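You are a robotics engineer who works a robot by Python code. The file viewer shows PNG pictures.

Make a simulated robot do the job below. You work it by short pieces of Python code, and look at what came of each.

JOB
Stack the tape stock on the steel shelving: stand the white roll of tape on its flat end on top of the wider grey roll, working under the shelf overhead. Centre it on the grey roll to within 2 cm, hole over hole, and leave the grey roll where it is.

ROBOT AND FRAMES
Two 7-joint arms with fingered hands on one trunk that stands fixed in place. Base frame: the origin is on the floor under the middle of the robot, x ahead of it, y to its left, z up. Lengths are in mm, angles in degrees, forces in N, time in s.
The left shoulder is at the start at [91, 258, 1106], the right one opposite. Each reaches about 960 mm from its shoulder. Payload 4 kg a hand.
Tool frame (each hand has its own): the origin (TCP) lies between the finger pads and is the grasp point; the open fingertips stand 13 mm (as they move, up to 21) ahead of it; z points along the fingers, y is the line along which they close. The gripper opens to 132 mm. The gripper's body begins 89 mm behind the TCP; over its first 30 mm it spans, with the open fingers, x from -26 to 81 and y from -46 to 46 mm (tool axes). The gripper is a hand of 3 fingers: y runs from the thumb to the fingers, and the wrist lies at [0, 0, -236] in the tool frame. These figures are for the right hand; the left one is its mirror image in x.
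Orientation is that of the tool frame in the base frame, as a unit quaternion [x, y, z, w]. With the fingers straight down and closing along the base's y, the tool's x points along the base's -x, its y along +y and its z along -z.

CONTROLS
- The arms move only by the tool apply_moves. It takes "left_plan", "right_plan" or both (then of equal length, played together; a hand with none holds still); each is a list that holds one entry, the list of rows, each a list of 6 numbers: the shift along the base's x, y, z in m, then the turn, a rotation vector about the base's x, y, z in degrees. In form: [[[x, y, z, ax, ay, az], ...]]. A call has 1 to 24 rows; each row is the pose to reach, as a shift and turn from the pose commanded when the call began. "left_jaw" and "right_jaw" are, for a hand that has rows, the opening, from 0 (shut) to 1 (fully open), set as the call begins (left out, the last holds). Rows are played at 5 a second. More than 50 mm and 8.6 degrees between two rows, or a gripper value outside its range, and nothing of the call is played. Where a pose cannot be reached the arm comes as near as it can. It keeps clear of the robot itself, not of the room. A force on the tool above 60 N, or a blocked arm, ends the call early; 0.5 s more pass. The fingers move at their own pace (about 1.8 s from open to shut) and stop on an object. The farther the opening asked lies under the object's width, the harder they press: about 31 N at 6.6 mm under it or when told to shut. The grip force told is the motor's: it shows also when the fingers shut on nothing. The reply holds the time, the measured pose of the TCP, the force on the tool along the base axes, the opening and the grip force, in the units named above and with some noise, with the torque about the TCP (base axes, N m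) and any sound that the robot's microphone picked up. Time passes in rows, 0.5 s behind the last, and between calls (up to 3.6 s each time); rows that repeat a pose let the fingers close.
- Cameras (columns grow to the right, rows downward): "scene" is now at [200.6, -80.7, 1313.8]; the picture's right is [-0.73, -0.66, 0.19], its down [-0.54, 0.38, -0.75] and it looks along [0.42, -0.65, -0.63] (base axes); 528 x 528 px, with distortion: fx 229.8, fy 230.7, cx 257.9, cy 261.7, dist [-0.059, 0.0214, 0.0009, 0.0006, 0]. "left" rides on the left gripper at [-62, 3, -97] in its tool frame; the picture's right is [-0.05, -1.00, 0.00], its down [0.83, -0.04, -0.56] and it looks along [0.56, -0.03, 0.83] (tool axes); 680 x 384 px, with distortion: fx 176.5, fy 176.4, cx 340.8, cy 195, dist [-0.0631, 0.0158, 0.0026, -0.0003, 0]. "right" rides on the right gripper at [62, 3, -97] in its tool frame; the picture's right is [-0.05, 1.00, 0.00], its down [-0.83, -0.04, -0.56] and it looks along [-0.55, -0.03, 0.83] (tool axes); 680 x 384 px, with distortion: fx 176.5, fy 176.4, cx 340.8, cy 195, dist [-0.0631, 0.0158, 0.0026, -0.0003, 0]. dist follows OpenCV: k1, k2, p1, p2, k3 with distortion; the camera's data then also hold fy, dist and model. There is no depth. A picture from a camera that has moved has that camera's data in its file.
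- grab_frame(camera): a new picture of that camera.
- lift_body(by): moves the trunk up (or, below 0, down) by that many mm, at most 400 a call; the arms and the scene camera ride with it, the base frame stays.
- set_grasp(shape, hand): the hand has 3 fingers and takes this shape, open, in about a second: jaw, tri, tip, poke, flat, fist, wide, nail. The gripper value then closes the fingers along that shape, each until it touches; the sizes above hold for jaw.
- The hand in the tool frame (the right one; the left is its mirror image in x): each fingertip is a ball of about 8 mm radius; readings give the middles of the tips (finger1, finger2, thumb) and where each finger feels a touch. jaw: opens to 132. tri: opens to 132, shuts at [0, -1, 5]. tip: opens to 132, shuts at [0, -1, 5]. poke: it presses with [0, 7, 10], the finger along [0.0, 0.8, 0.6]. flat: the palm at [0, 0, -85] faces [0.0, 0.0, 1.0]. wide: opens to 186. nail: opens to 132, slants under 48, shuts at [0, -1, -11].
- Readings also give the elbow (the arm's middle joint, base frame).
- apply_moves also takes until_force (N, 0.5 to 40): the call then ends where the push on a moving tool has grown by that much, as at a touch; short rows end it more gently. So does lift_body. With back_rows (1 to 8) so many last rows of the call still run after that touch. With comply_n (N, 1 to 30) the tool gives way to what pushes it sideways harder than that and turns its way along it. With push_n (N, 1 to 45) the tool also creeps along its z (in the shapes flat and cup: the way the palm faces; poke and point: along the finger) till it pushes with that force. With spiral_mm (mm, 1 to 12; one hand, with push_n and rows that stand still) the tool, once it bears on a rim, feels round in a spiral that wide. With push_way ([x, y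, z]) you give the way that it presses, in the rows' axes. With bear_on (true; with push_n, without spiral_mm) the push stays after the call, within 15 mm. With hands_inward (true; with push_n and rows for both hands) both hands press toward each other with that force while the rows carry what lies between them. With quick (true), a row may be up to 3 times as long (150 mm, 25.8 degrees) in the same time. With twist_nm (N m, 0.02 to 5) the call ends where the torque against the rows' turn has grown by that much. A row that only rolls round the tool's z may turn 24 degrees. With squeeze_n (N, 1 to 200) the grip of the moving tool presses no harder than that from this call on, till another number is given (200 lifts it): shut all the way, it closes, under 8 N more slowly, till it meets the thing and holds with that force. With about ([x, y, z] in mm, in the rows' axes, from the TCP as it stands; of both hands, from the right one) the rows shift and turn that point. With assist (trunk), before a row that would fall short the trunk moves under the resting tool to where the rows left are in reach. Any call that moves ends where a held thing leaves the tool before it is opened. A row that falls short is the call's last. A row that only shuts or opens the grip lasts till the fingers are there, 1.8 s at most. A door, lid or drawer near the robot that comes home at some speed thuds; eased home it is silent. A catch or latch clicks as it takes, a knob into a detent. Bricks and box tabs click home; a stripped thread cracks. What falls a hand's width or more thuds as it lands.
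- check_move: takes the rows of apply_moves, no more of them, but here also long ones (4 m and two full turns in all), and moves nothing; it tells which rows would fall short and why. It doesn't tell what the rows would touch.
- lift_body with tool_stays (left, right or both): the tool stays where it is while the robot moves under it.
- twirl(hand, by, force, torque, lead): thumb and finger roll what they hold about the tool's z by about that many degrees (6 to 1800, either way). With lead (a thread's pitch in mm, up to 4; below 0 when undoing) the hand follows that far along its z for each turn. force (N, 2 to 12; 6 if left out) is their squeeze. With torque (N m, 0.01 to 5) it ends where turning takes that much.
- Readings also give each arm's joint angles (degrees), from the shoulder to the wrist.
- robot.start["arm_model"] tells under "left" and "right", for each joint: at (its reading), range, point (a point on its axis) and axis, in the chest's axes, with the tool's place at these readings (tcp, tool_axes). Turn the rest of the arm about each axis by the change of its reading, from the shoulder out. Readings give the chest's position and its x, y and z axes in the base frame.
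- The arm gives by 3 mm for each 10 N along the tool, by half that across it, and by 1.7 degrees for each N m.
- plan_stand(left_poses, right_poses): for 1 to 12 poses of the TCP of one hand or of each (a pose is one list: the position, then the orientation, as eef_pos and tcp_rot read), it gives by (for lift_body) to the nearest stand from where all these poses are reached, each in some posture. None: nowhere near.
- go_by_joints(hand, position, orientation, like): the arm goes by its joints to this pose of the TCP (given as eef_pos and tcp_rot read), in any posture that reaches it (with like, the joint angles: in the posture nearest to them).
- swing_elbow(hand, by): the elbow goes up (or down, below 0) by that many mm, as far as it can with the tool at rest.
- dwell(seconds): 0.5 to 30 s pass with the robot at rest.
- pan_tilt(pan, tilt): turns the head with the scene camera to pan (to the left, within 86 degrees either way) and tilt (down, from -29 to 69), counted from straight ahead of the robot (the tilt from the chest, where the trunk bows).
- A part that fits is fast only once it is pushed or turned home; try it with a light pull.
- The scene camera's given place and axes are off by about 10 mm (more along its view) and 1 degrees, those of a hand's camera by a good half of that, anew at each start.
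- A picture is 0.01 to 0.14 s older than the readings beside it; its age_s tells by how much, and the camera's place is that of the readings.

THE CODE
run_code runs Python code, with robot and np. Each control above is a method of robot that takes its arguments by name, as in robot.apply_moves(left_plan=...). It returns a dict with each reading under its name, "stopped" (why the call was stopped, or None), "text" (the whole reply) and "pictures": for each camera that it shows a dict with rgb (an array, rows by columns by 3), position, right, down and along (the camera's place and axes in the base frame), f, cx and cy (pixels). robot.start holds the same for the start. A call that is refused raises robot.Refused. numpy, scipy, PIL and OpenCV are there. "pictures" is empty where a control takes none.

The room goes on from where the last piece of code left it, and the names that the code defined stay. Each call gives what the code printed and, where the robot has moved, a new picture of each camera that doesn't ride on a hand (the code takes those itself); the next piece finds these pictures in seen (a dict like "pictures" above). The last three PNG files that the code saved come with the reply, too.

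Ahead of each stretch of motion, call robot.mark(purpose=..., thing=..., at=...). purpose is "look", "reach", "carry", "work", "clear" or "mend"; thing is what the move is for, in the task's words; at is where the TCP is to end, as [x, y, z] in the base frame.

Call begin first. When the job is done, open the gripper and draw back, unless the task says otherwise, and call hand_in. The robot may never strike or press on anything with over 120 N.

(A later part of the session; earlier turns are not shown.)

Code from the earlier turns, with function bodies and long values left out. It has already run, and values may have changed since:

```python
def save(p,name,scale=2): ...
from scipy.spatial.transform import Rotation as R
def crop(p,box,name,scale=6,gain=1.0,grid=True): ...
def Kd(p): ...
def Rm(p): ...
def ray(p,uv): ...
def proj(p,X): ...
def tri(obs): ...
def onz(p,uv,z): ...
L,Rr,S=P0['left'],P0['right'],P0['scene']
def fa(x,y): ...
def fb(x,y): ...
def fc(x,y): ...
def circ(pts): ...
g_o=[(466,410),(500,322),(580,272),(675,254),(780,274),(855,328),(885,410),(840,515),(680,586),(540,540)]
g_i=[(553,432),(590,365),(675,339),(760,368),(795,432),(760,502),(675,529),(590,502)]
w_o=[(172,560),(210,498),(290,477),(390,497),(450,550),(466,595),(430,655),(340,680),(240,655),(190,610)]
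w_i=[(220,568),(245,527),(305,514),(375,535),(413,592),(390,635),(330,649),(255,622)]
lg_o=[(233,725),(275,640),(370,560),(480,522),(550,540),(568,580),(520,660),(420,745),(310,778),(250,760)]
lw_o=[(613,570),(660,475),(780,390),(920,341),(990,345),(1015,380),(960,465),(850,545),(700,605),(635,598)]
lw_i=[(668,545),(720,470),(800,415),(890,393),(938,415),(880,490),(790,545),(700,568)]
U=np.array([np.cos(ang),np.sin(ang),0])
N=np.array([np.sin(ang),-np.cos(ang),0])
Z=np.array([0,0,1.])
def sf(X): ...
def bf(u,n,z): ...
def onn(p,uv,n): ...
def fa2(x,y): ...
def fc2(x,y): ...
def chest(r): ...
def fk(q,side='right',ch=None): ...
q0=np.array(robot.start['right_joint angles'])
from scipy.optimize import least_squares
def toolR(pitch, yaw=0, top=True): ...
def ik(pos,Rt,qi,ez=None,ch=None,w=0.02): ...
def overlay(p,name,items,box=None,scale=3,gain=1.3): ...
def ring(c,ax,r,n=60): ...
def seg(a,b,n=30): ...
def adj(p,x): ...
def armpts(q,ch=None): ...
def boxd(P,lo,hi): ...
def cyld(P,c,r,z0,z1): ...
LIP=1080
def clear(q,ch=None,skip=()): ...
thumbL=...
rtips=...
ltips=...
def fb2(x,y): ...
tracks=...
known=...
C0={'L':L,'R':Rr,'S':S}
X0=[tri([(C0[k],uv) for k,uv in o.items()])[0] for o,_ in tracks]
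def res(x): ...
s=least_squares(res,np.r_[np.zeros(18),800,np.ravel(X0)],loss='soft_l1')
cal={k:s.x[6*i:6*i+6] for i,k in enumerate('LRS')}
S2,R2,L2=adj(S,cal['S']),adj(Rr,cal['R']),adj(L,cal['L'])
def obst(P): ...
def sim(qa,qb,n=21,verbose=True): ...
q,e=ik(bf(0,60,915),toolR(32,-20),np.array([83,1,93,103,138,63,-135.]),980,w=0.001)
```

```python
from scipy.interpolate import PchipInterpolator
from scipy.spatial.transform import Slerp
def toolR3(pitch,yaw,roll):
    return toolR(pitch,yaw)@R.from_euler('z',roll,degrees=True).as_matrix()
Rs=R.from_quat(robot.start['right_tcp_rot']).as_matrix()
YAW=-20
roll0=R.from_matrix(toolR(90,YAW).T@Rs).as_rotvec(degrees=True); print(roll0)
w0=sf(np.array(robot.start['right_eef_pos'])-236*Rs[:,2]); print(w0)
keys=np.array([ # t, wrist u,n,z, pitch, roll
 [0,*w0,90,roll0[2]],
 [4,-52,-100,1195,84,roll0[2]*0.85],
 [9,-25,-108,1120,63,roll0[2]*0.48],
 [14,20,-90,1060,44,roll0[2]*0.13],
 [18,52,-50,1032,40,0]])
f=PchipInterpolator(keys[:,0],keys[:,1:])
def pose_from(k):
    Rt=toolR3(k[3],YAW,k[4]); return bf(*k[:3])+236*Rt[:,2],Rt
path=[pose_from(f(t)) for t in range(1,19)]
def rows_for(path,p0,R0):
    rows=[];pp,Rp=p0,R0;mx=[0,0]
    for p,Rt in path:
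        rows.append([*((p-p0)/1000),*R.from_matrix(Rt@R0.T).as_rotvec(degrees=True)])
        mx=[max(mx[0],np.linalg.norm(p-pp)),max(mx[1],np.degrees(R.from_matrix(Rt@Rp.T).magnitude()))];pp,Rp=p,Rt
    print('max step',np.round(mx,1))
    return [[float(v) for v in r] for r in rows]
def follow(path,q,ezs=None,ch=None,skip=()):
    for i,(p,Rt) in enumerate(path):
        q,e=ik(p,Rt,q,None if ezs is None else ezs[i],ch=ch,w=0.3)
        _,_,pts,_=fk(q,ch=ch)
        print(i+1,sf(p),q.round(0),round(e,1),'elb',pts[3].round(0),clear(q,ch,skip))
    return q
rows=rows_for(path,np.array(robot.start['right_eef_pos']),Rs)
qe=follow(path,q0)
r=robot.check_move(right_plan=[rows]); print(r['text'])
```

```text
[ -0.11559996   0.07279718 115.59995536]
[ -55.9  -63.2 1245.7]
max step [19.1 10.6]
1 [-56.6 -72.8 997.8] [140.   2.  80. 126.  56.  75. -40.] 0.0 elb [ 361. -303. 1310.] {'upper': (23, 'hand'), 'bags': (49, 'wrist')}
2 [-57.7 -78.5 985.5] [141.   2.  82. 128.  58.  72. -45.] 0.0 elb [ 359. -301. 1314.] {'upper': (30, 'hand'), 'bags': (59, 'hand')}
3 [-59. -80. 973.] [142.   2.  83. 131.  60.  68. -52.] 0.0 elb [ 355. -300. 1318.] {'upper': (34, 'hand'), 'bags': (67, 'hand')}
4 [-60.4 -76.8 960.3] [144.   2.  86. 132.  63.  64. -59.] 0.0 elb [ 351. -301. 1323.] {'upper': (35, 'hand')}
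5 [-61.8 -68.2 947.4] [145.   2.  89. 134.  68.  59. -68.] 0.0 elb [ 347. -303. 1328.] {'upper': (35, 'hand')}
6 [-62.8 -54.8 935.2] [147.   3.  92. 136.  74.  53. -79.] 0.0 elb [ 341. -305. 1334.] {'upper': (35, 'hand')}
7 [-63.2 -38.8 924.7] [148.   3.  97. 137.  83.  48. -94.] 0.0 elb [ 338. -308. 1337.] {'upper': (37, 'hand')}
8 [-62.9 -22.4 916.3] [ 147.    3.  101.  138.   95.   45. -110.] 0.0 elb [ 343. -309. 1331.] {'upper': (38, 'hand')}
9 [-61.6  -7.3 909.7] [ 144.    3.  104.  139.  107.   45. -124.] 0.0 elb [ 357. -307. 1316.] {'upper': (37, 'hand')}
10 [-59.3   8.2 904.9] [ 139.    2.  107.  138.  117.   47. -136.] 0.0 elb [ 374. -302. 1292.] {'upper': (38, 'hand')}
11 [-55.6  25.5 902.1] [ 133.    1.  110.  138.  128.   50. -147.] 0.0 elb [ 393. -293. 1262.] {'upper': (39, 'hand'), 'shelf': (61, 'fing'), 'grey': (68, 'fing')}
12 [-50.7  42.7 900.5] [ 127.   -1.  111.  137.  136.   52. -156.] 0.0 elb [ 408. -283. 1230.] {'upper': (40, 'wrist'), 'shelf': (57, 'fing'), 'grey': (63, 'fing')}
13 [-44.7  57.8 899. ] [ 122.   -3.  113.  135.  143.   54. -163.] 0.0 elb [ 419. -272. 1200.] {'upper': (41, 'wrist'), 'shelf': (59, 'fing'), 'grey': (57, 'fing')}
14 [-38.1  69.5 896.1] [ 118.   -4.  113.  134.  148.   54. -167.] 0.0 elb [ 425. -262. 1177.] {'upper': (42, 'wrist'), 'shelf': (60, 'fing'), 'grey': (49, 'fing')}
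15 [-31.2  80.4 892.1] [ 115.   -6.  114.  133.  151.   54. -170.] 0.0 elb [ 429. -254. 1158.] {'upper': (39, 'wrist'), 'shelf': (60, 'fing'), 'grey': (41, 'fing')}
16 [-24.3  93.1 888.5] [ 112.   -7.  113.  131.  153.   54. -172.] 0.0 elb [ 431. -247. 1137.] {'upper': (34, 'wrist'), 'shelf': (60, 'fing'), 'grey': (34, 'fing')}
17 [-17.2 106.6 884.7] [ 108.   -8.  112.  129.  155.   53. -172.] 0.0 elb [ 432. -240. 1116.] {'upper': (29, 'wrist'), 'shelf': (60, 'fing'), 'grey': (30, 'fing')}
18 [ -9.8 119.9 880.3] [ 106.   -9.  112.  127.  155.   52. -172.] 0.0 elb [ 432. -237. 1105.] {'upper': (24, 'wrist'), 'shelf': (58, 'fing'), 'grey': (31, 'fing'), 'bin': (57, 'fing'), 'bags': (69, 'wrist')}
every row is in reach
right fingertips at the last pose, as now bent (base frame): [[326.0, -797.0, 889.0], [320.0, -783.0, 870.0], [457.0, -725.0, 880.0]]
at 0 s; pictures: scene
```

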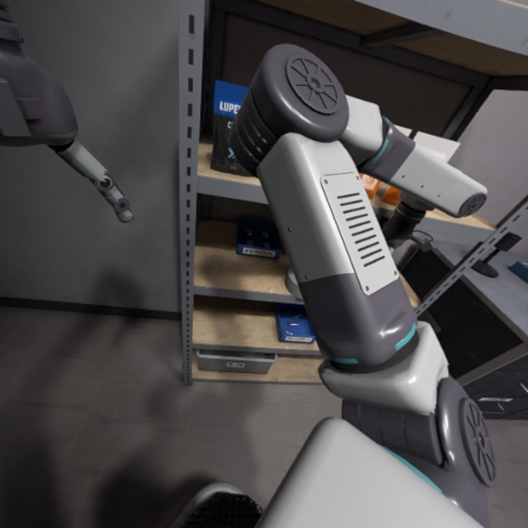

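```python
YAW=-30
roll0=R.from_matrix(toolR(90,YAW).T@Rs).as_rotvec(degrees=True)
keys=np.array([ [0,*w0,90,roll0[2]],
 [4,-50,-96,1195,84,roll0[2]*0.83],
 [9,-18,-100,1120,65,roll0[2]*0.48],
 [14,35,-82,1060,46,roll0[2]*0.13],
 [17,70,-55,1036,40,0]])
f=PchipInterpolator(keys[:,0],keys[:,1:])
def resample(f,t0,t1,n,pose_from,ease=True):
    ts=np.linspace(t0,t1,300); P=[pose_from(f(t)) for t in ts]
    ds=[0]+[np.hypot(np.linalg.norm(P[i][0]-P[i-1][0])/50,np.degrees(R.from_matrix(P[i][1]@P[i-1][1].T).magnitude())/8.6) for i in range(1,300)]
    s=np.cumsum(ds); w=np.ones(n)
    if ease: w[0]=.55;w[-1]=.45;w[-2]=.8
    return [pose_from(f(t)) for t in np.interp(np.cumsum(w)/w.sum()*s[-1],s,ts)]
path=resample(f,0,17,17,pose_from)
rows=rows_for(path,np.array(robot.start['right_eef_pos']),Rs)
qe=follow(path,q0)
print('elbow low variant'); follow(path[-1:],qe,[980])
print('elbow high variant'); follow(path[-1:],qe,[1300])
r=robot.check_move(right_plan=[rows]); print(r['text'])
for ez in (950,1050,1150,1200):
    q,e=ik(bf(3,208,819),toolR(52,YAW),qe,ez,w=0.001); print(ez,q.round(0),round(e,1),fk(q)[2][3].round(),clear(q,skip=[('fing','shelf')]))
    q,e=ik(bf(45,53,868),toolR(52,YAW),qe,ez,w=0.001); print('  place',q.round(0),round(e,1),fk(q)[2][3].round(),clear(q,skip=[('fing','shelf')]))
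```

```text
max step [20.3  7.7]
1 [-57.1 -71.5 997.9] [140.   2.  80. 125.  56.  75. -40.] 0.0 elb [ 361. -304. 1310.] {'upper': (22, 'hand'), 'bags': (48, 'wrist')}
2 [-59.5 -78.  978.9] [142.   2.  83. 129.  59.  69. -49.] 0.0 elb [ 358. -300. 1315.] {'upper': (31, 'hand'), 'bags': (62, 'hand')}
3 [-62.1 -75.4 962. ] [143.   2.  86. 132.  63.  64. -58.] 0.0 elb [ 354. -300. 1320.] {'upper': (32, 'hand'), 'bags': (69, 'hand')}
4 [-64.3 -66.5 947.5] [144.   2.  89. 133.  67.  59. -66.] 0.0 elb [ 351. -302. 1324.] {'upper': (32, 'hand')}
5 [-66.  -55.8 935.7] [145.   2.  92. 135.  72.  53. -75.] 0.0 elb [ 347. -303. 1328.] {'upper': (33, 'hand')}
6 [-67.3 -44.2 925.7] [146.   2.  96. 136.  79.  48. -85.] 0.0 elb [ 345. -304. 1330.] {'upper': (35, 'hand')}
7 [-68.1 -32.4 917.3] [146.   3.  99. 137.  87.  44. -96.] 0.0 elb [ 345. -305. 1329.] {'upper': (37, 'wrist')}
8 [-68.2 -20.6 910. ] [ 145.    2.  102.  138.   96.   42. -108.] 0.0 elb [ 352. -304. 1322.] {'upper': (37, 'wrist')}
9 [-67.5  -9.1 903.8] [ 142.    2.  105.  138.  106.   41. -119.] 0.0 elb [ 365. -300. 1306.] {'upper': (38, 'wrist')}
10 [-65.9   3.5 899.3] [ 137.    1.  108.  138.  115.   42. -129.] 0.0 elb [ 380. -293. 1284.] {'upper': (38, 'wrist'), 'grey': (65, 'fing')}
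11 [-63.3  16.7 896.1] [ 132.   -1.  110.  137.  124.   44. -137.] 0.0 elb [ 396. -284. 1258.] {'upper': (38, 'wrist'), 'shelf': (65, 'fing'), 'grey': (59, 'fing')}
12 [-59.7  30.5 893.9] [ 127.   -2.  111.  137.  131.   46. -144.] 0.0 elb [ 409. -274. 1229.] {'upper': (38, 'wrist'), 'shelf': (57, 'fing'), 'grey': (54, 'fing')}
13 [-54.8  44.5 892.3] [ 122.   -4.  112.  136.  138.   47. -150.] 0.0 elb [ 420. -261. 1199.] {'upper': (38, 'wrist'), 'shelf': (54, 'fing'), 'grey': (49, 'fing')}
14 [-47.7  58.8 890.4] [ 117.   -7.  112.  134.  143.   47. -155.] 0.0 elb [ 427. -248. 1169.] {'upper': (35, 'wrist'), 'shelf': (56, 'fing'), 'grey': (42, 'fing')}
15 [-37.7  75.2 888. ] [ 112.   -9.  112.  132.  148.   46. -159.] 0.0 elb [ 430. -233. 1139.] {'upper': (31, 'wrist'), 'shelf': (59, 'fing'), 'grey': (35, 'fing')}
16 [-27.5  91.4 885.8] [ 108.  -11.  112.  130.  151.   45. -161.] 0.0 elb [ 430. -223. 1118.] {'upper': (27, 'wrist'), 'shelf': (61, 'fing'), 'grey': (30, 'fing')}
17 [-20.4 101.6 884.3] [ 106.  -12.  112.  129.  152.   44. -162.] 0.0 elb [ 430. -217. 1108.] {'upper': (25, 'wrist'), 'shelf': (62, 'fing'), 'grey': (30, 'fing'), 'bags': (69, 'wrist')}
elbow low variant
1 [-20.4 101.6 884.3] [  83.  -14.   96.  129.  149.   58. -140.] 0.0 elb [ 404. -207.  981.] {'upper': (25, 'wrist'), 'shelf': (62, 'fing'), 'grey': (30, 'fing')}
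elbow high variant
1 [-20.4 101.6 884.3] [ 116.  -10.  117.  128.  154.   38. -172.] 3.2 elb [ 427. -230. 1160.] {'upper': (21, 'wrist'), 'shelf': (63, 'fing'), 'grey': (31, 'fing'), 'bags': (66, 'wrist')}
every row is in reach
right fingertips at the last pose, as now bent (base frame): [[299.0, -781.0, 893.0], [295.0, -766.0, 874.0], [441.0, -732.0, 884.0]]
950 [  77.   -0.   87.  102.  134.   64. -118.] 0.0 [ 393. -289.  950.] {'upper': (39, 'wrist'), 'grey': (29, 'fing'), 'bin': (39, 'fing')}
  place [  75.  -22.   85.  136.  136.   73. -126.] 0.0 [ 379. -162.  950.] {'upper': (29, 'wrist'), 'grey': (1, 'fing')}
1050 [  96.   -0.  102.  103.  125.   49. -131.] 0.0 [ 427. -286. 1050.] {'upper': (39, 'wrist'), 'grey': (29, 'fing'), 'bin': (39, 'fing')}
  place [  96.  -23.  100.  136.  132.   59. -138.] 1.7 [ 412. -154. 1056.] {'upper': (27, 'wrist'), 'grey': (1, 'fing'), 'bags': (69, 'wrist')}
1150 [ 114.    4.  117.  103.  121.   32. -145.] 0.0 [ 425. -312. 1150.] {'upper': (10, 'fore'), 'grey': (29, 'fing'), 'bin': (39, 'fing'), 'bags': (54, 'fore')}
  place [ 114.  -21.  113.  136.  132.   45. -150.] 0.0 [ 417. -166. 1150.] {'upper': (28, 'wrist'), 'grey': (1, 'fing')}
1200 [ 124.    9.  125.  103.  123.   22. -156.] 0.0 [ 410. -337. 1200.] {'upper': (-6, 'fore'), 'grey': (29, 'fing'), 'bin': (39, 'fing'), 'bags': (36, 'fore')}
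  place [ 123.  -18.  119.  136.  135.   37. -158.] 0.0 [ 410. -182. 1200.] {'upper': (28, 'wrist'), 'grey': (1, 'fing')}
at 0 s; pictures: scene
```

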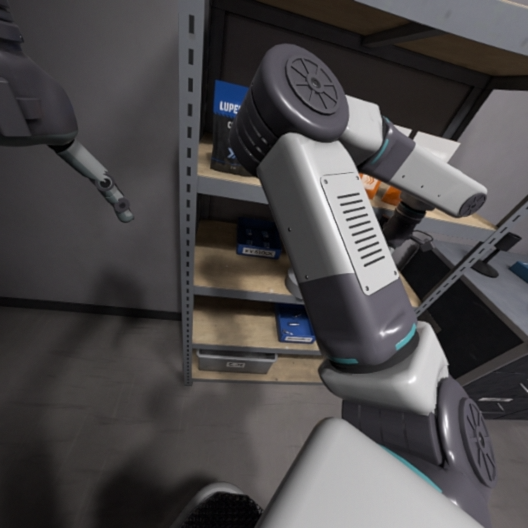

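```python
for yaw in (-20,-10,0):
  for ez in (950,1020,1100):
    q,e=ik(bf(45,53,868),toolR(52,yaw),qe,ez,w=0.001); print('place',yaw,q.round(0),round(e,1),fk(q)[2][3].round(),clear(q,skip=[('fing','shelf'),('fing','grey')]))
import io,contextlib
p0=np.array(robot.start['right_eef_pos'])
for YAW,yp in ((-25,-25),(-25,-10),(-20,-20),(-20,-5)):
    roll0=R.from_matrix(toolR(90,YAW).T@Rs).as_rotvec(degrees=True)
    keys=np.array([ [0,*w0,90,roll0[2]],[4,-50,-96,1195,84,roll0[2]*0.83],[9,-20,-100,1120,65,roll0[2]*0.48],[14,28,-82,1060,46,roll0[2]*0.13],[17,60,-55,1036,40,0]])
    f=PchipInterpolator(keys[:,0],keys[:,1:])
    pa=resample(f,0,17,10,pose_from,False)
    pa+=[(bf(0,180,860),toolR(46,YAW)),(bf(3,208,819),toolR(52,YAW)),(bf(3,200,850),toolR(50,YAW)),(bf(20,150,880),toolR(48,(YAW+yp)/2)),(bf(45,53,880),toolR(52,yp)),(bf(45,53,866),toolR(52,yp)),(bf(35,20,920),toolR(52,yp))]
    rows=rows_for(pa,p0,Rs)
    print(YAW,yp,robot.check_move(right_plan=[rows])['text'])
```

```text
place -20 [  76.  -19.   88.  137.  143.   78. -139.] 0.0 [ 383. -176.  950.] {'upper': (38, 'wrist')}
place -20 [  90.  -21.   97.  137.  140.   69. -148.] 0.0 [ 409. -168. 1020.] {'upper': (38, 'wrist')}
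place -20 [ 105.  -20.  107.  137.  138.   59. -158.] 0.0 [ 421. -172. 1100.] {'upper': (38, 'wrist')}
place -10 [  77.  -16.   91.  136.  149.   85. -151.] 0.0 [ 388. -195.  950.] {'upper': (44, 'wrist')}
place -10 [  90.  -17.   99.  137.  144.   77. -160.] 0.0 [ 414. -189. 1020.] {'upper': (44, 'wrist')}
place -10 [ 105.  -16.  108.  137.  141.   67. -170.] 0.0 [ 426. -194. 1100.] {'upper': (44, 'wrist')}
place 0 [  77.  -12.   93.  135.  152.   92. -162.] 0.0 [ 392. -219.  950.] {'upper': (46, 'wrist')}
place 0 [  90.  -13.  100.  136.  146.   84. -172.] 0.0 [ 418. -214. 1020.] {'upper': (46, 'wrist')}
place 0 [  92.  -13.  101.  136.  146.   84. -172.] 1.7 [ 420. -214. 1027.] {'upper': (45, 'wrist')}
max step [100.2  12.5]
-25 -25 every row is in reach
right fingertips at the last pose, as now bent (base frame): [[283.0, -691.0, 926.0], [276.0, -673.0, 911.0], [419.0, -629.0, 919.0]]
max step [100.2  12.5]
-25 -10 every row is in reach
right fingertips at the last pose, as now bent (base frame): [[295.0, -706.0, 926.0], [284.0, -691.0, 911.0], [410.0, -611.0, 920.0]]
max step [100.2  13. ]
-20 -20 every row is in reach
right fingertips at the last pose, as now bent (base frame): [[287.0, -696.0, 926.0], [279.0, -679.0, 911.0], [417.0, -623.0, 920.0]]
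max step [100.2  13. ]
-20 -5 every row is in reach
right fingertips at the last pose, as now bent (base frame): [[300.0, -711.0, 926.0], [288.0, -696.0, 911.0], [406.0, -606.0, 919.0]]
at 0 s; pictures: scene
```

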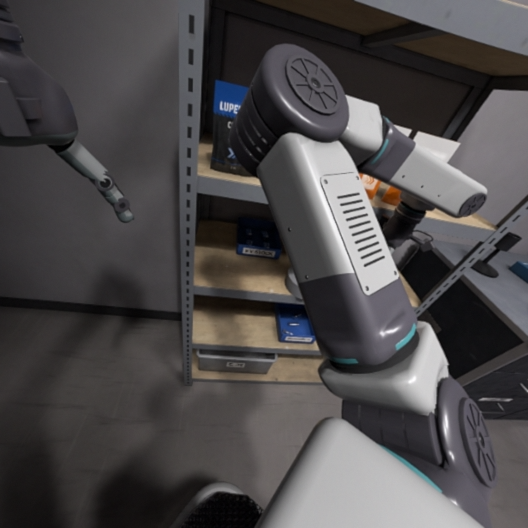

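```python
YAW=-22
roll0=R.from_matrix(toolR(90,YAW).T@Rs).as_rotvec(degrees=True)
keys=np.array([ [0,*w0,90,roll0[2]],[4,-50,-98,1195,84,roll0[2]*0.83],[9,-22,-103,1120,65,roll0[2]*0.48],[14,24,-86,1060,46,roll0[2]*0.13],[17,52,-60,1036,40,0]])
f=PchipInterpolator(keys[:,0],keys[:,1:])
path=resample(f,0,17,18,pose_from)
rows=rows_for(path,p0,Rs)
c=robot.check_move(right_plan=[rows]); print(c['text'])
assert 'every row is in reach' in c['text']
robot.mark(purpose='reach',thing='white roll of tape',at=[float(v) for v in path[-1][0].round()])
r=robot.apply_moves(right_plan=[rows],right_jaw=1.0)
cmd=path[-1]
print(r['text']); print('aim',cmd[0].round(1),sf(r['right_eef_pos']))
P1={c:robot.grab_frame(camera=c)['pictures'][c] for c in ('scene','left','right')}
r1=r
for c in P1: save(P1[c],c+'.png')
```

```text
max step [19.4  7.6]
every row is in reach
right fingertips at the last pose, as now bent (base frame): [[312.0, -791.0, 893.0], [306.0, -777.0, 874.0], [445.0, -723.0, 884.0]]
time: 4.8
left_eef_pos: [480.9, -94.6, 1173.5]
left_tcp_rot: [0.001, 1.0, 0.0, -0.002]
left_contact_force: [0.2, 0.1, 0.2]
left_moment: [-0.02, -0.01, 0.0]
left_grip_width: 131.9
left_grip_force: 0.0
left_shape: jaw
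left_fingertips: [[-13.1, 74.0, 5.0], [12.2, 74.0, 4.8], [-0.2, -75.7, 4.5]]
left_joint angles: [127.1, 1.1, -72.3, 65.4, -75.1, 115.0, -18.8]
left_elbow: [400.4, 236.0, 1246.0]
right_eef_pos: [373.2, -750.8, 886.3]
right_tcp_rot: [0.759, -0.497, 0.351, 0.23]
right_contact_force: [0.1, 0.4, -0.1]
right_moment: [-0.01, -0.03, -0.01]
right_grip_width: 131.9
right_grip_force: 0.0
right_shape: jaw
right_fingertips: [[12.0, 74.0, 4.8], [-11.7, 74.1, 4.9], [0.2, -74.8, 3.9]]
right_joint angles: [99.5, -10.3, 106.7, 129.7, 153.5, 56.9, -164.3]
right_elbow: [428.3, -224.3, 1068.1]
right joints allow a turn about the tool's z of: [360.0, -50.0]
trunk travel left (down, up): [-150.0, 312.0]
chest position: [57.0, -1.5, 1115.2]
chest axes: [[0.9684, 0.0004, -0.2492], [0.0, 1.0, 0.0015], [0.2492, -0.0014, 0.9684]]
head pan, tilt: [-48.7, 30.4]
aim [ 376.3 -750.6  884.3] [-18.  105.5 886.3]
at 5 s; pictures: scene, scene.png, left.png, right.png
```

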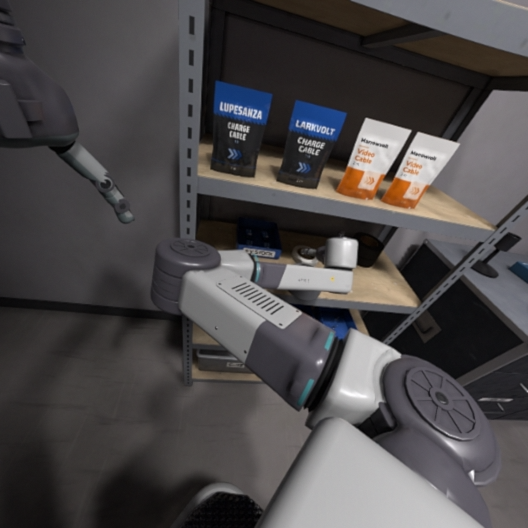

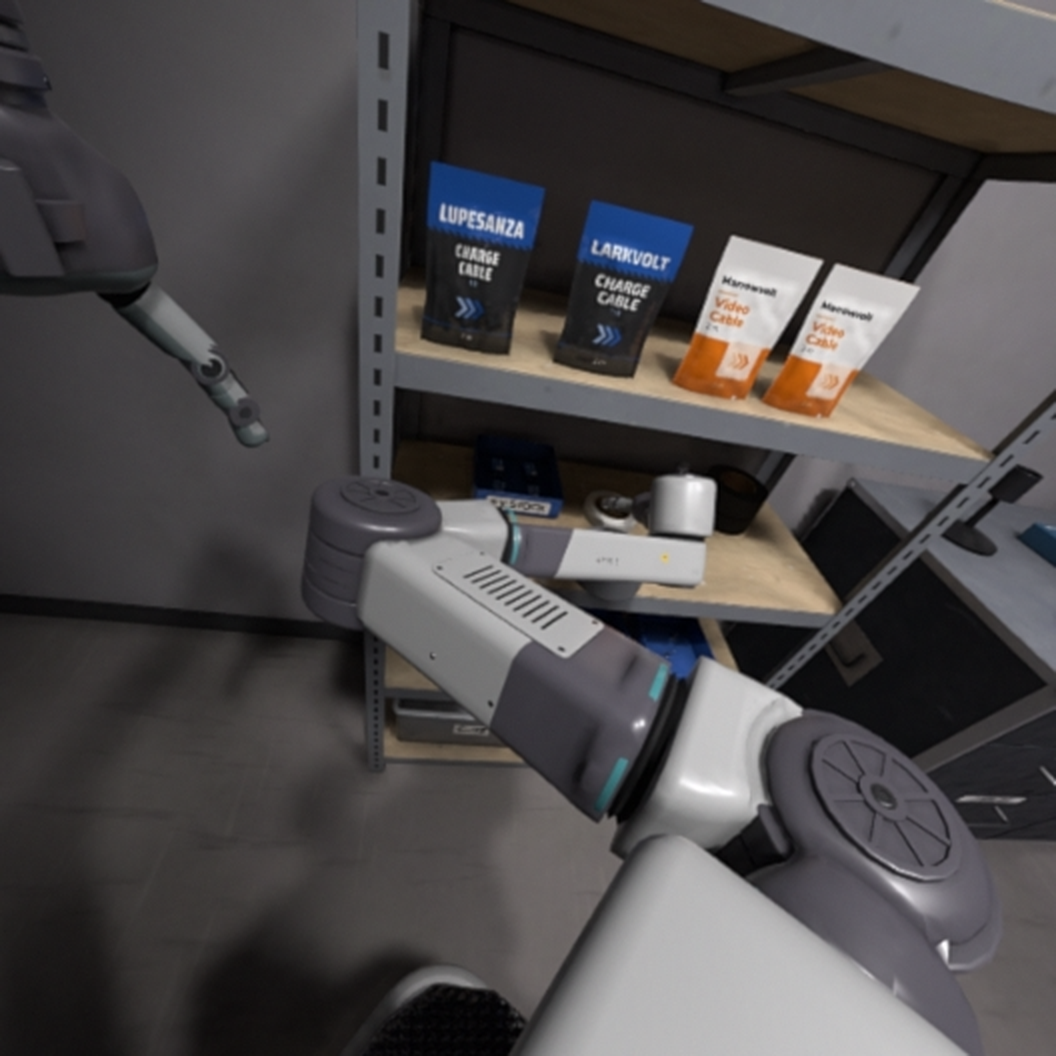

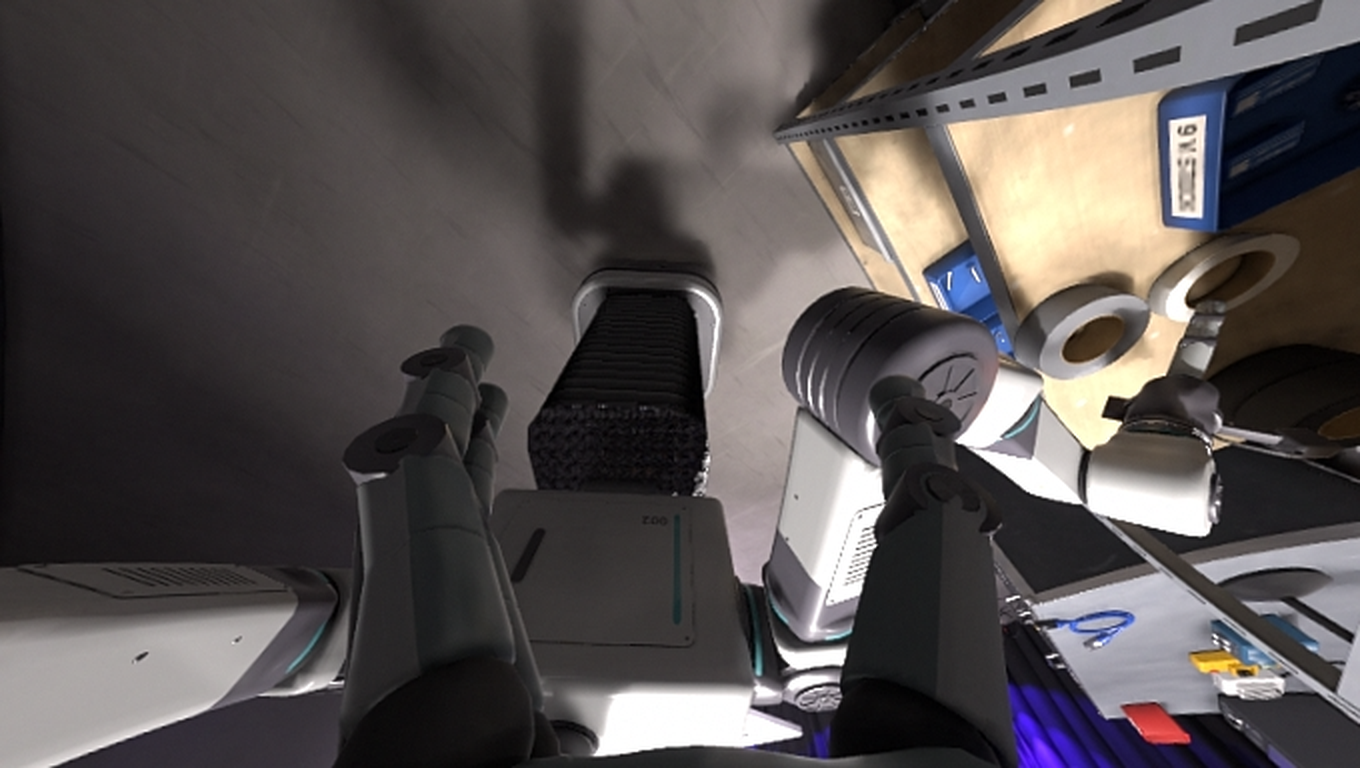

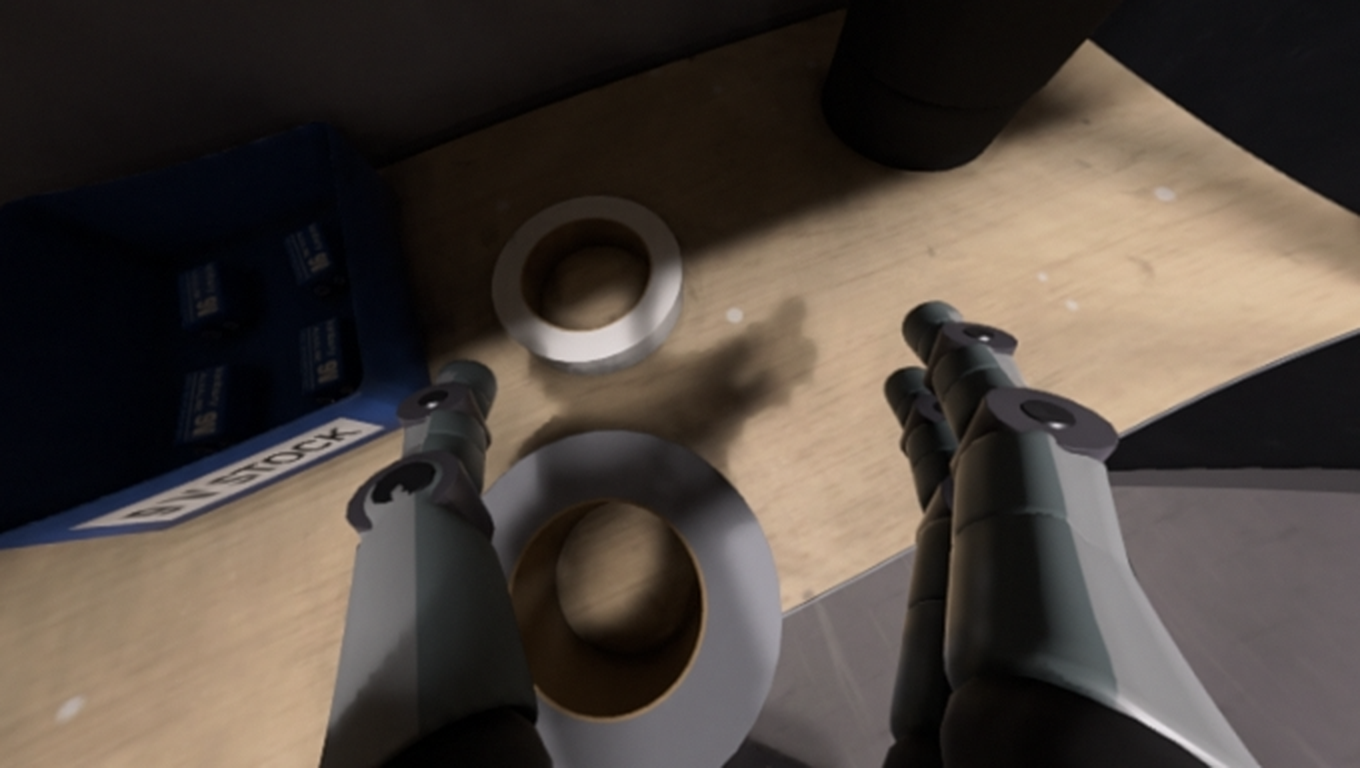

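```python
R1=P1['right']
crop(R1,(220,80,400,230),'a.png',7,1.7)
crop(R1,(220,200,410,384),'b.png',6,1.7)
crop(P1['scene'],(270,190,400,320),'c.png',8,1.5)
print({k:v for k,v in R1.items() if k!='rgb'})
```

```text
{'position': array([ 357.8, -720.7,  998.3]), 'right': array([-0.9286, -0.3691, -0.0387]), 'down': array([-0.3452,  0.8974, -0.2748]), 'along': array([ 0.1362, -0.2418, -0.9608]), 'f': 176.5, 'cx': 340.8, 'cy': 195.0, 'fy': 176.4, 'dist': array([-0.0631,  0.0158,  0.0026, -0.0003,  0.    ]), 'model': 'radial', 'age_s': 0.054}
at 5 s; pictures: a.png, b.png, c.png
```

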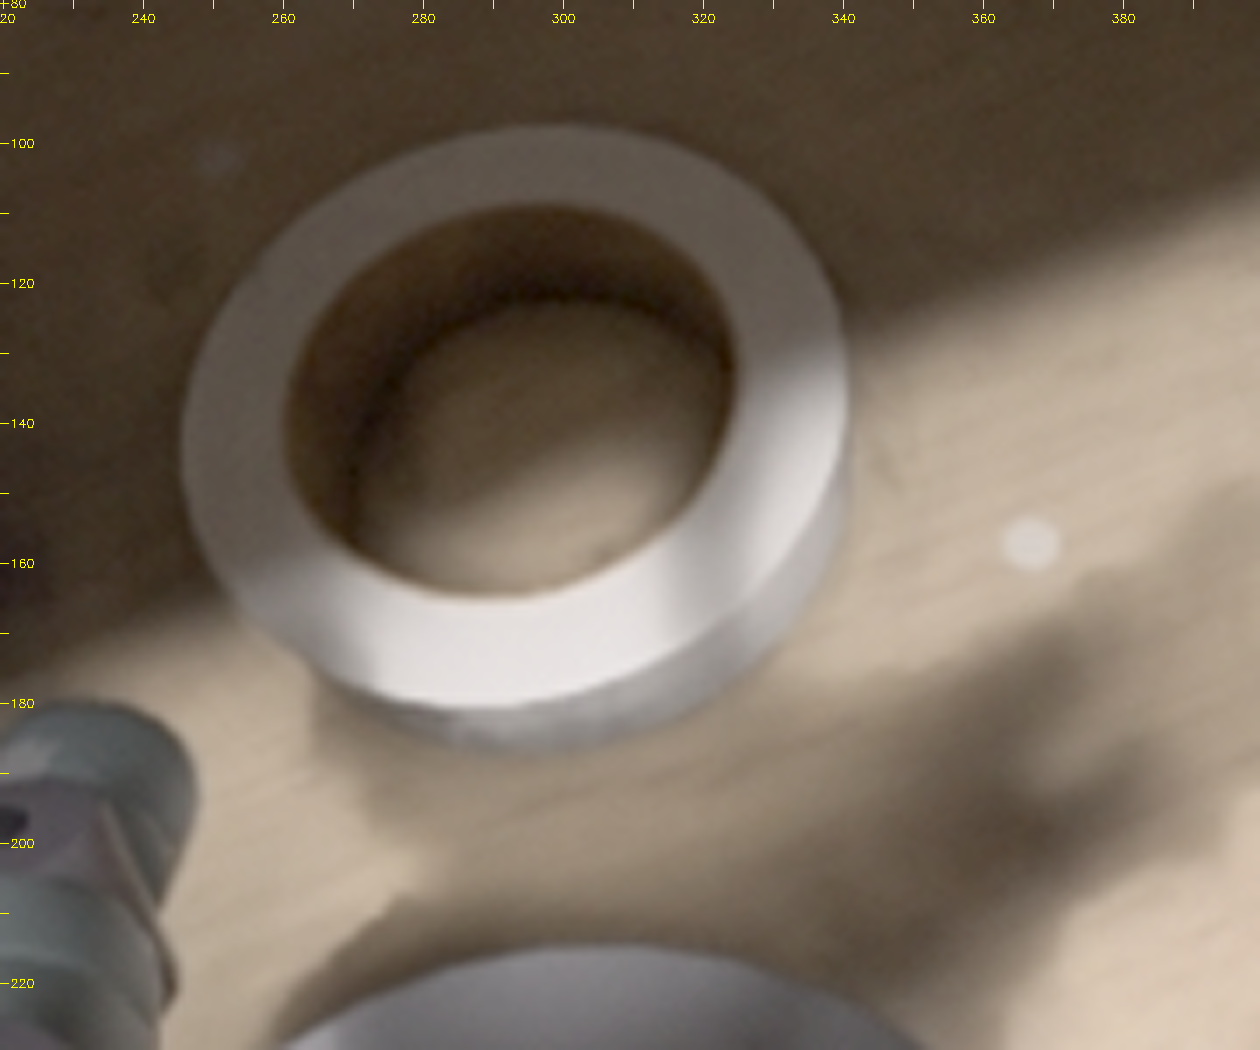

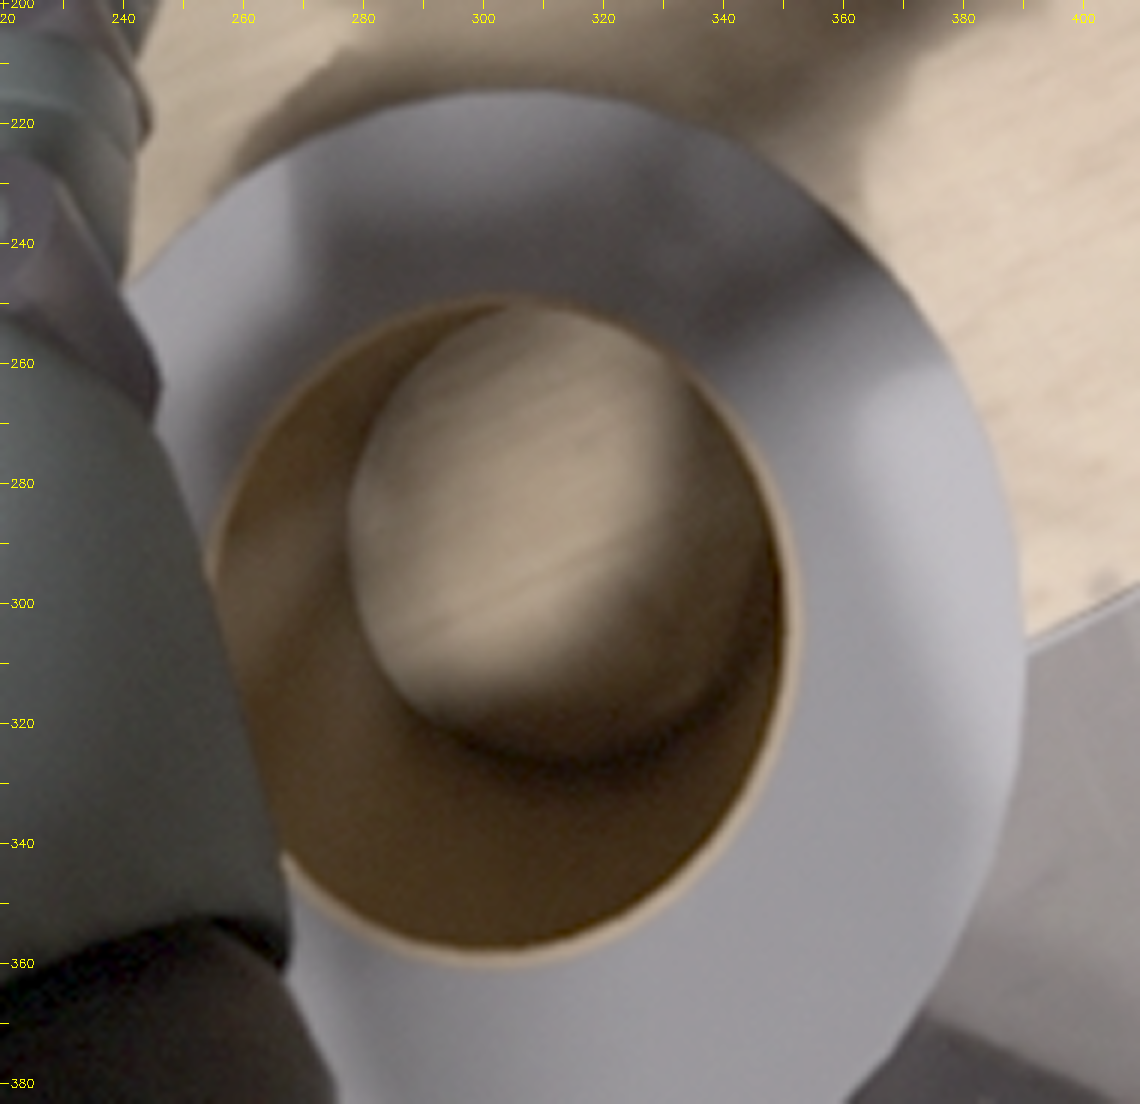

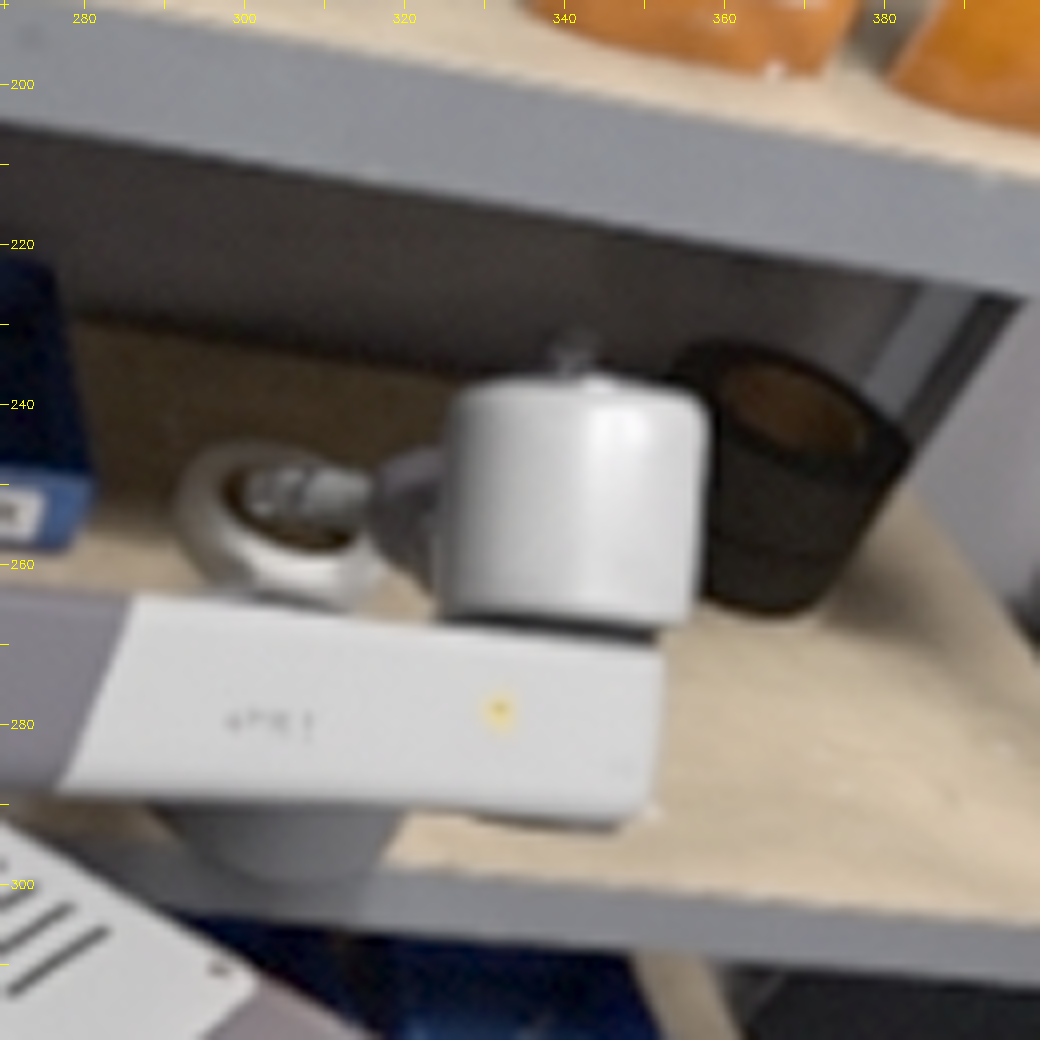

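```python
def adjc(p,x):
    M=Rm(p); u,s_,vt=np.linalg.svd(M); M=u@vt
    q=dict(p); q['position']=p['position']+M@x[:3]
    M2=M@R.from_rotvec(np.radians(x[3:6])).as_matrix()
    q['right'],q['down'],q['along']=M2.T
    return q
def ga(x,y): return (220+x/7-.5,80+y/7-.5)
def gb(x,y): return (220+x/6-.5,200+y/6-.5)
def gc(x,y): return (270+x/8-.5,190+y/8-.5)
def h2(x,y): return (x/2-.5,y/2-.5)
def blob(p,uv,rad=4):
    x,y=int(round(uv[0])),int(round(uv[1])); a=p['rgb'][y-rad-2:y+rad+3,x-rad-2:x+rad+3,2].astype(float)
    bg=np.median(np.r_[a[0],a[-1],a[:,0],a[:,-1]]); w=np.clip(a-bg-0.35*(a.max()-bg),0,None); yy,xx=np.mgrid[y-rad-2:y+rad+3,x-rad-2:x+rad+3]
    return ((w*xx).sum()/w.sum(),(w*yy).sum()/w.sum())
views={'L':(L,0),'R':(Rr,1),'S':(S,2),'R1':(R1,1),'S1':(P1['scene'],2),'L1':(P1['left'],0)}
tracks=[
 ({'L':fa(160,497),'R':blob(Rr,fb(968,456)),'S':fc(508,654),'R1':blob(R1,h2(70,709),7)},1),
 ({'L':fa(578,645),'R':blob(Rr,fb(237,368)),'R1':blob(R1,ga(1031,543),5)},1),
 ({'L':fa(362,848),'R':blob(Rr,(260,139)),},1),
 ({'R':blob(Rr,(93,71),6),'R1':blob(R1,h2(1165,194),5),'S1':gc(1003,748)},1),
 ({'R':blob(Rr,(187,105),3),'R1':blob(R1,h2(1072,305),3)},1),
 ({'R':blob(Rr,(184.5,118),3),'R1':blob(R1,h2(1042,277),3)},1),
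 ({'L':fa(322,30),'R':fb(1018,732),'S':fc(285,530)},1),
 ({'L':fa(630,290),'R':fb(650,672),'S':fc(521,482),'R1':h2(384,428)},0),
 ({'L':(380+1017/5-.5,300/5-.5),'R':fb(845,790),'S':fc(366,467),'R1':h2(168,525)},0)]
circs=[ # view, roll, level(top=1/bottom=0), which radius, pixels
 ('R','g',1,'o',[fb(*q) for q in g_o]),('R','g',1,'i',[fb(*q) for q in g_i]),('R','w',1,'o',[fb(*q) for q in w_o]),('R','w',1,'i',[fb(*q) for q in w_i]),
 ('L','g',1,'o',[fa(*q) for q in lg_o]),('L','w',1,'o',[fa(*q) for q in lw_o]),('L','w',1,'i',[fa(*q) for q in lw_i]),
 ('R','w',0,'o',[fb(*q) for q in [(250,448),(320,433),(400,455),(455,505)]]),('R','g',0,'o',[fb(*q) for q in [(530,245),(600,195),(680,180)]]),
 ('R1','w',1,'o',[ga(*q) for q in [(181,450),(215,320),(320,200),(440,140),(560,123),(700,155),(800,240),(848,380),(820,510),(740,605),(620,678),(480,708),(350,682),(235,605)]]),
 ('R1','w',1,'i',[ga(*q) for q in [(285,430),(320,320),(420,232),(540,203),(660,235),(725,310),(738,380),(690,505),(590,576),(480,598),(380,575),(310,510)]]),
 ('R1','w',0,'o',[ga(*q) for q in [(440,742),(540,753),(650,733),(760,660),(825,570)]]),
 ('R1','w',0,'i',[ga(*q) for q in [(356,480),(410,365),(490,310),(570,298),(660,315)]]),
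 ('R1','g',1,'o',[gb(*q) for q in [(135,280),(240,180),(380,110),(520,88),(680,120),(830,210),(950,365),(1010,520),(1027,680),(1000,850),(930,1000),(850,1095)]]),
 ('R1','g',1,'i',[gb(*q) for q in [(220,550),(280,410),(390,325),(510,302),(630,330),(730,425),(785,570),(780,700),(715,840),(610,925),(490,950),(380,930),(300,872)]]),
 ('R1','g',0,'i',[gb(*q) for q in [(440,340),(375,420),(349,530),(375,660),(430,725)]])]
def bundle():
    X0=[tri([(views[k][0],uv) for k,uv in o.items()])[0] for o,_ in tracks]
    def unpack(x): return dict(zs=x[18],g=x[19:24],w=x[24:29])
    def res(x):
        cams={k:adjc(p,x[6*i:6*i+6]) for k,(p,i) in views.items()}
        e=[]
        for i in range(3):
            s=(1 if i==2 else .6)
            e+=list(x[6*i:6*i+3]/(np.array([7,7,14])*s))+list(x[6*i+3:6*i+6]/(.7*s))
        m=unpack(x); X=x[29:].reshape(-1,3)
        for (o,lv),Xi in zip(tracks,X):
            for k,uv in o.items(): e+=list((proj(cams[k],Xi)[0]-uv)/.7)
            if lv: e.append((Xi[2]-m['zs'])/.5)
        for k,Xi,uv in known: e+=list((proj(cams[k],Xi)[0]-uv)/1.5)
        for k,ro,lv,wh,px in circs:
            cx,cy,h,r_o,r_i=m[ro]; z=m['zs']+h*lv; v=ray(cams[k],px); t=(z-cams[k]['position'][2])/v[:,2]
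            Q=cams[k]['position']+v*t[:,None]
            e+=list((np.hypot(Q[:,0]-cx,Q[:,1]-cy)-(r_o if wh=='o' else r_i))/(t/176*.8))
        return np.array(e)
    s=least_squares(res,np.r_[np.zeros(18),800,380,-669,47,66,38,464,-811,25,56,38,np.ravel(X0)],loss='soft_l1')
    sd=np.sqrt(np.diag(np.linalg.pinv(s.jac.T@s.jac)))
    print('mounts',s.x[:18].reshape(3,6).round(2),'cost',s.cost,len(s.fun)); m=unpack(s.x); print({k:np.round(v,1) for k,v in m.items()},'sd',sd[18:29].round(1)); print('max res',np.sort(np.abs(s.fun))[-8:].round(1))
    return s.x,m
xb,M=bundle()
print(sf([*M['g'][:2],0]),sf([*M['w'][:2],0]))
S1=adjc(P1['scene'],xb[12:18]); R1c=adjc(R1,xb[6:12])
print('front',sf(onz(R1c,[gb(1030,655),h2(900,552),h2(1359,331)],M['zs'])))
print('lip',onn(S1,[gc(0,122),gc(500,200),gc(1030,298)],0))
q1=np.array(r1['right_joint angles']); CH=chest(r1)
tcp,T,pts,axs=fk(q1); d=np.array(r1['right_eef_pos'])-tcp; w=pts[5]+d; print(d,sf(w),axs[5]@np.c_[U,N,Z])
items=[(ring(w+k*axs[5],axs[5],38),(255,0,0)) for k in (-35,35)]+[(seg(w-100*axs[5],w+60*axs[5],17),(0,255,0)),(ring([*M['w'][:2],M['zs']+M['w'][2]],Z,M['w'][3]),(0,255,255))]
overlay(S1,'a.png',items,(270,190,400,320),8)
overlay(adjc(P1['left'],xb[:6]),'b.png',items,(500,100,680,300),6)
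```

```text
mounts [[ -0.7   -6.94  -3.84  -0.52  -0.04  -0.18]
 [ -3.16  -0.44   7.25  -0.11  -0.03   0.26]
 [ -2.22 -16.64 -23.68  -0.05   0.44  -0.28]] cost 312.076031748456 232
{'zs': np.float64(796.3), 'g': array([ 380. , -669.8,   48. ,   66.6,   37.8]), 'w': array([ 464.2, -811.3,   24.4,   55.6,   37.6])} sd [1.3 0.6 0.4 0.8 0.4 0.3 0.9 0.9 0.7 0.4 0.3]
max res [  2.4   7.5   8.2   9.9  14.   15.1  16.7 219. ]
[44.6 53.7  0. ] [  2.4 212.9   0. ]
front [[ -18.1    4.1  796.3]
 [ -86.8    6.2  796.3]
 [-384.     4.   796.3]]
lip [[ 242.8   -0.  1105.5]
 [  82.5   -0.  1106.3]
 [-113.7    0.  1103.2]]
[ 4.08299725 -1.37031804 -4.62179983] [  49.4  -62.4 1038.3] [0.01716914 0.67499477 0.73753762]
at 5 s; pictures: a.png, b.png
```

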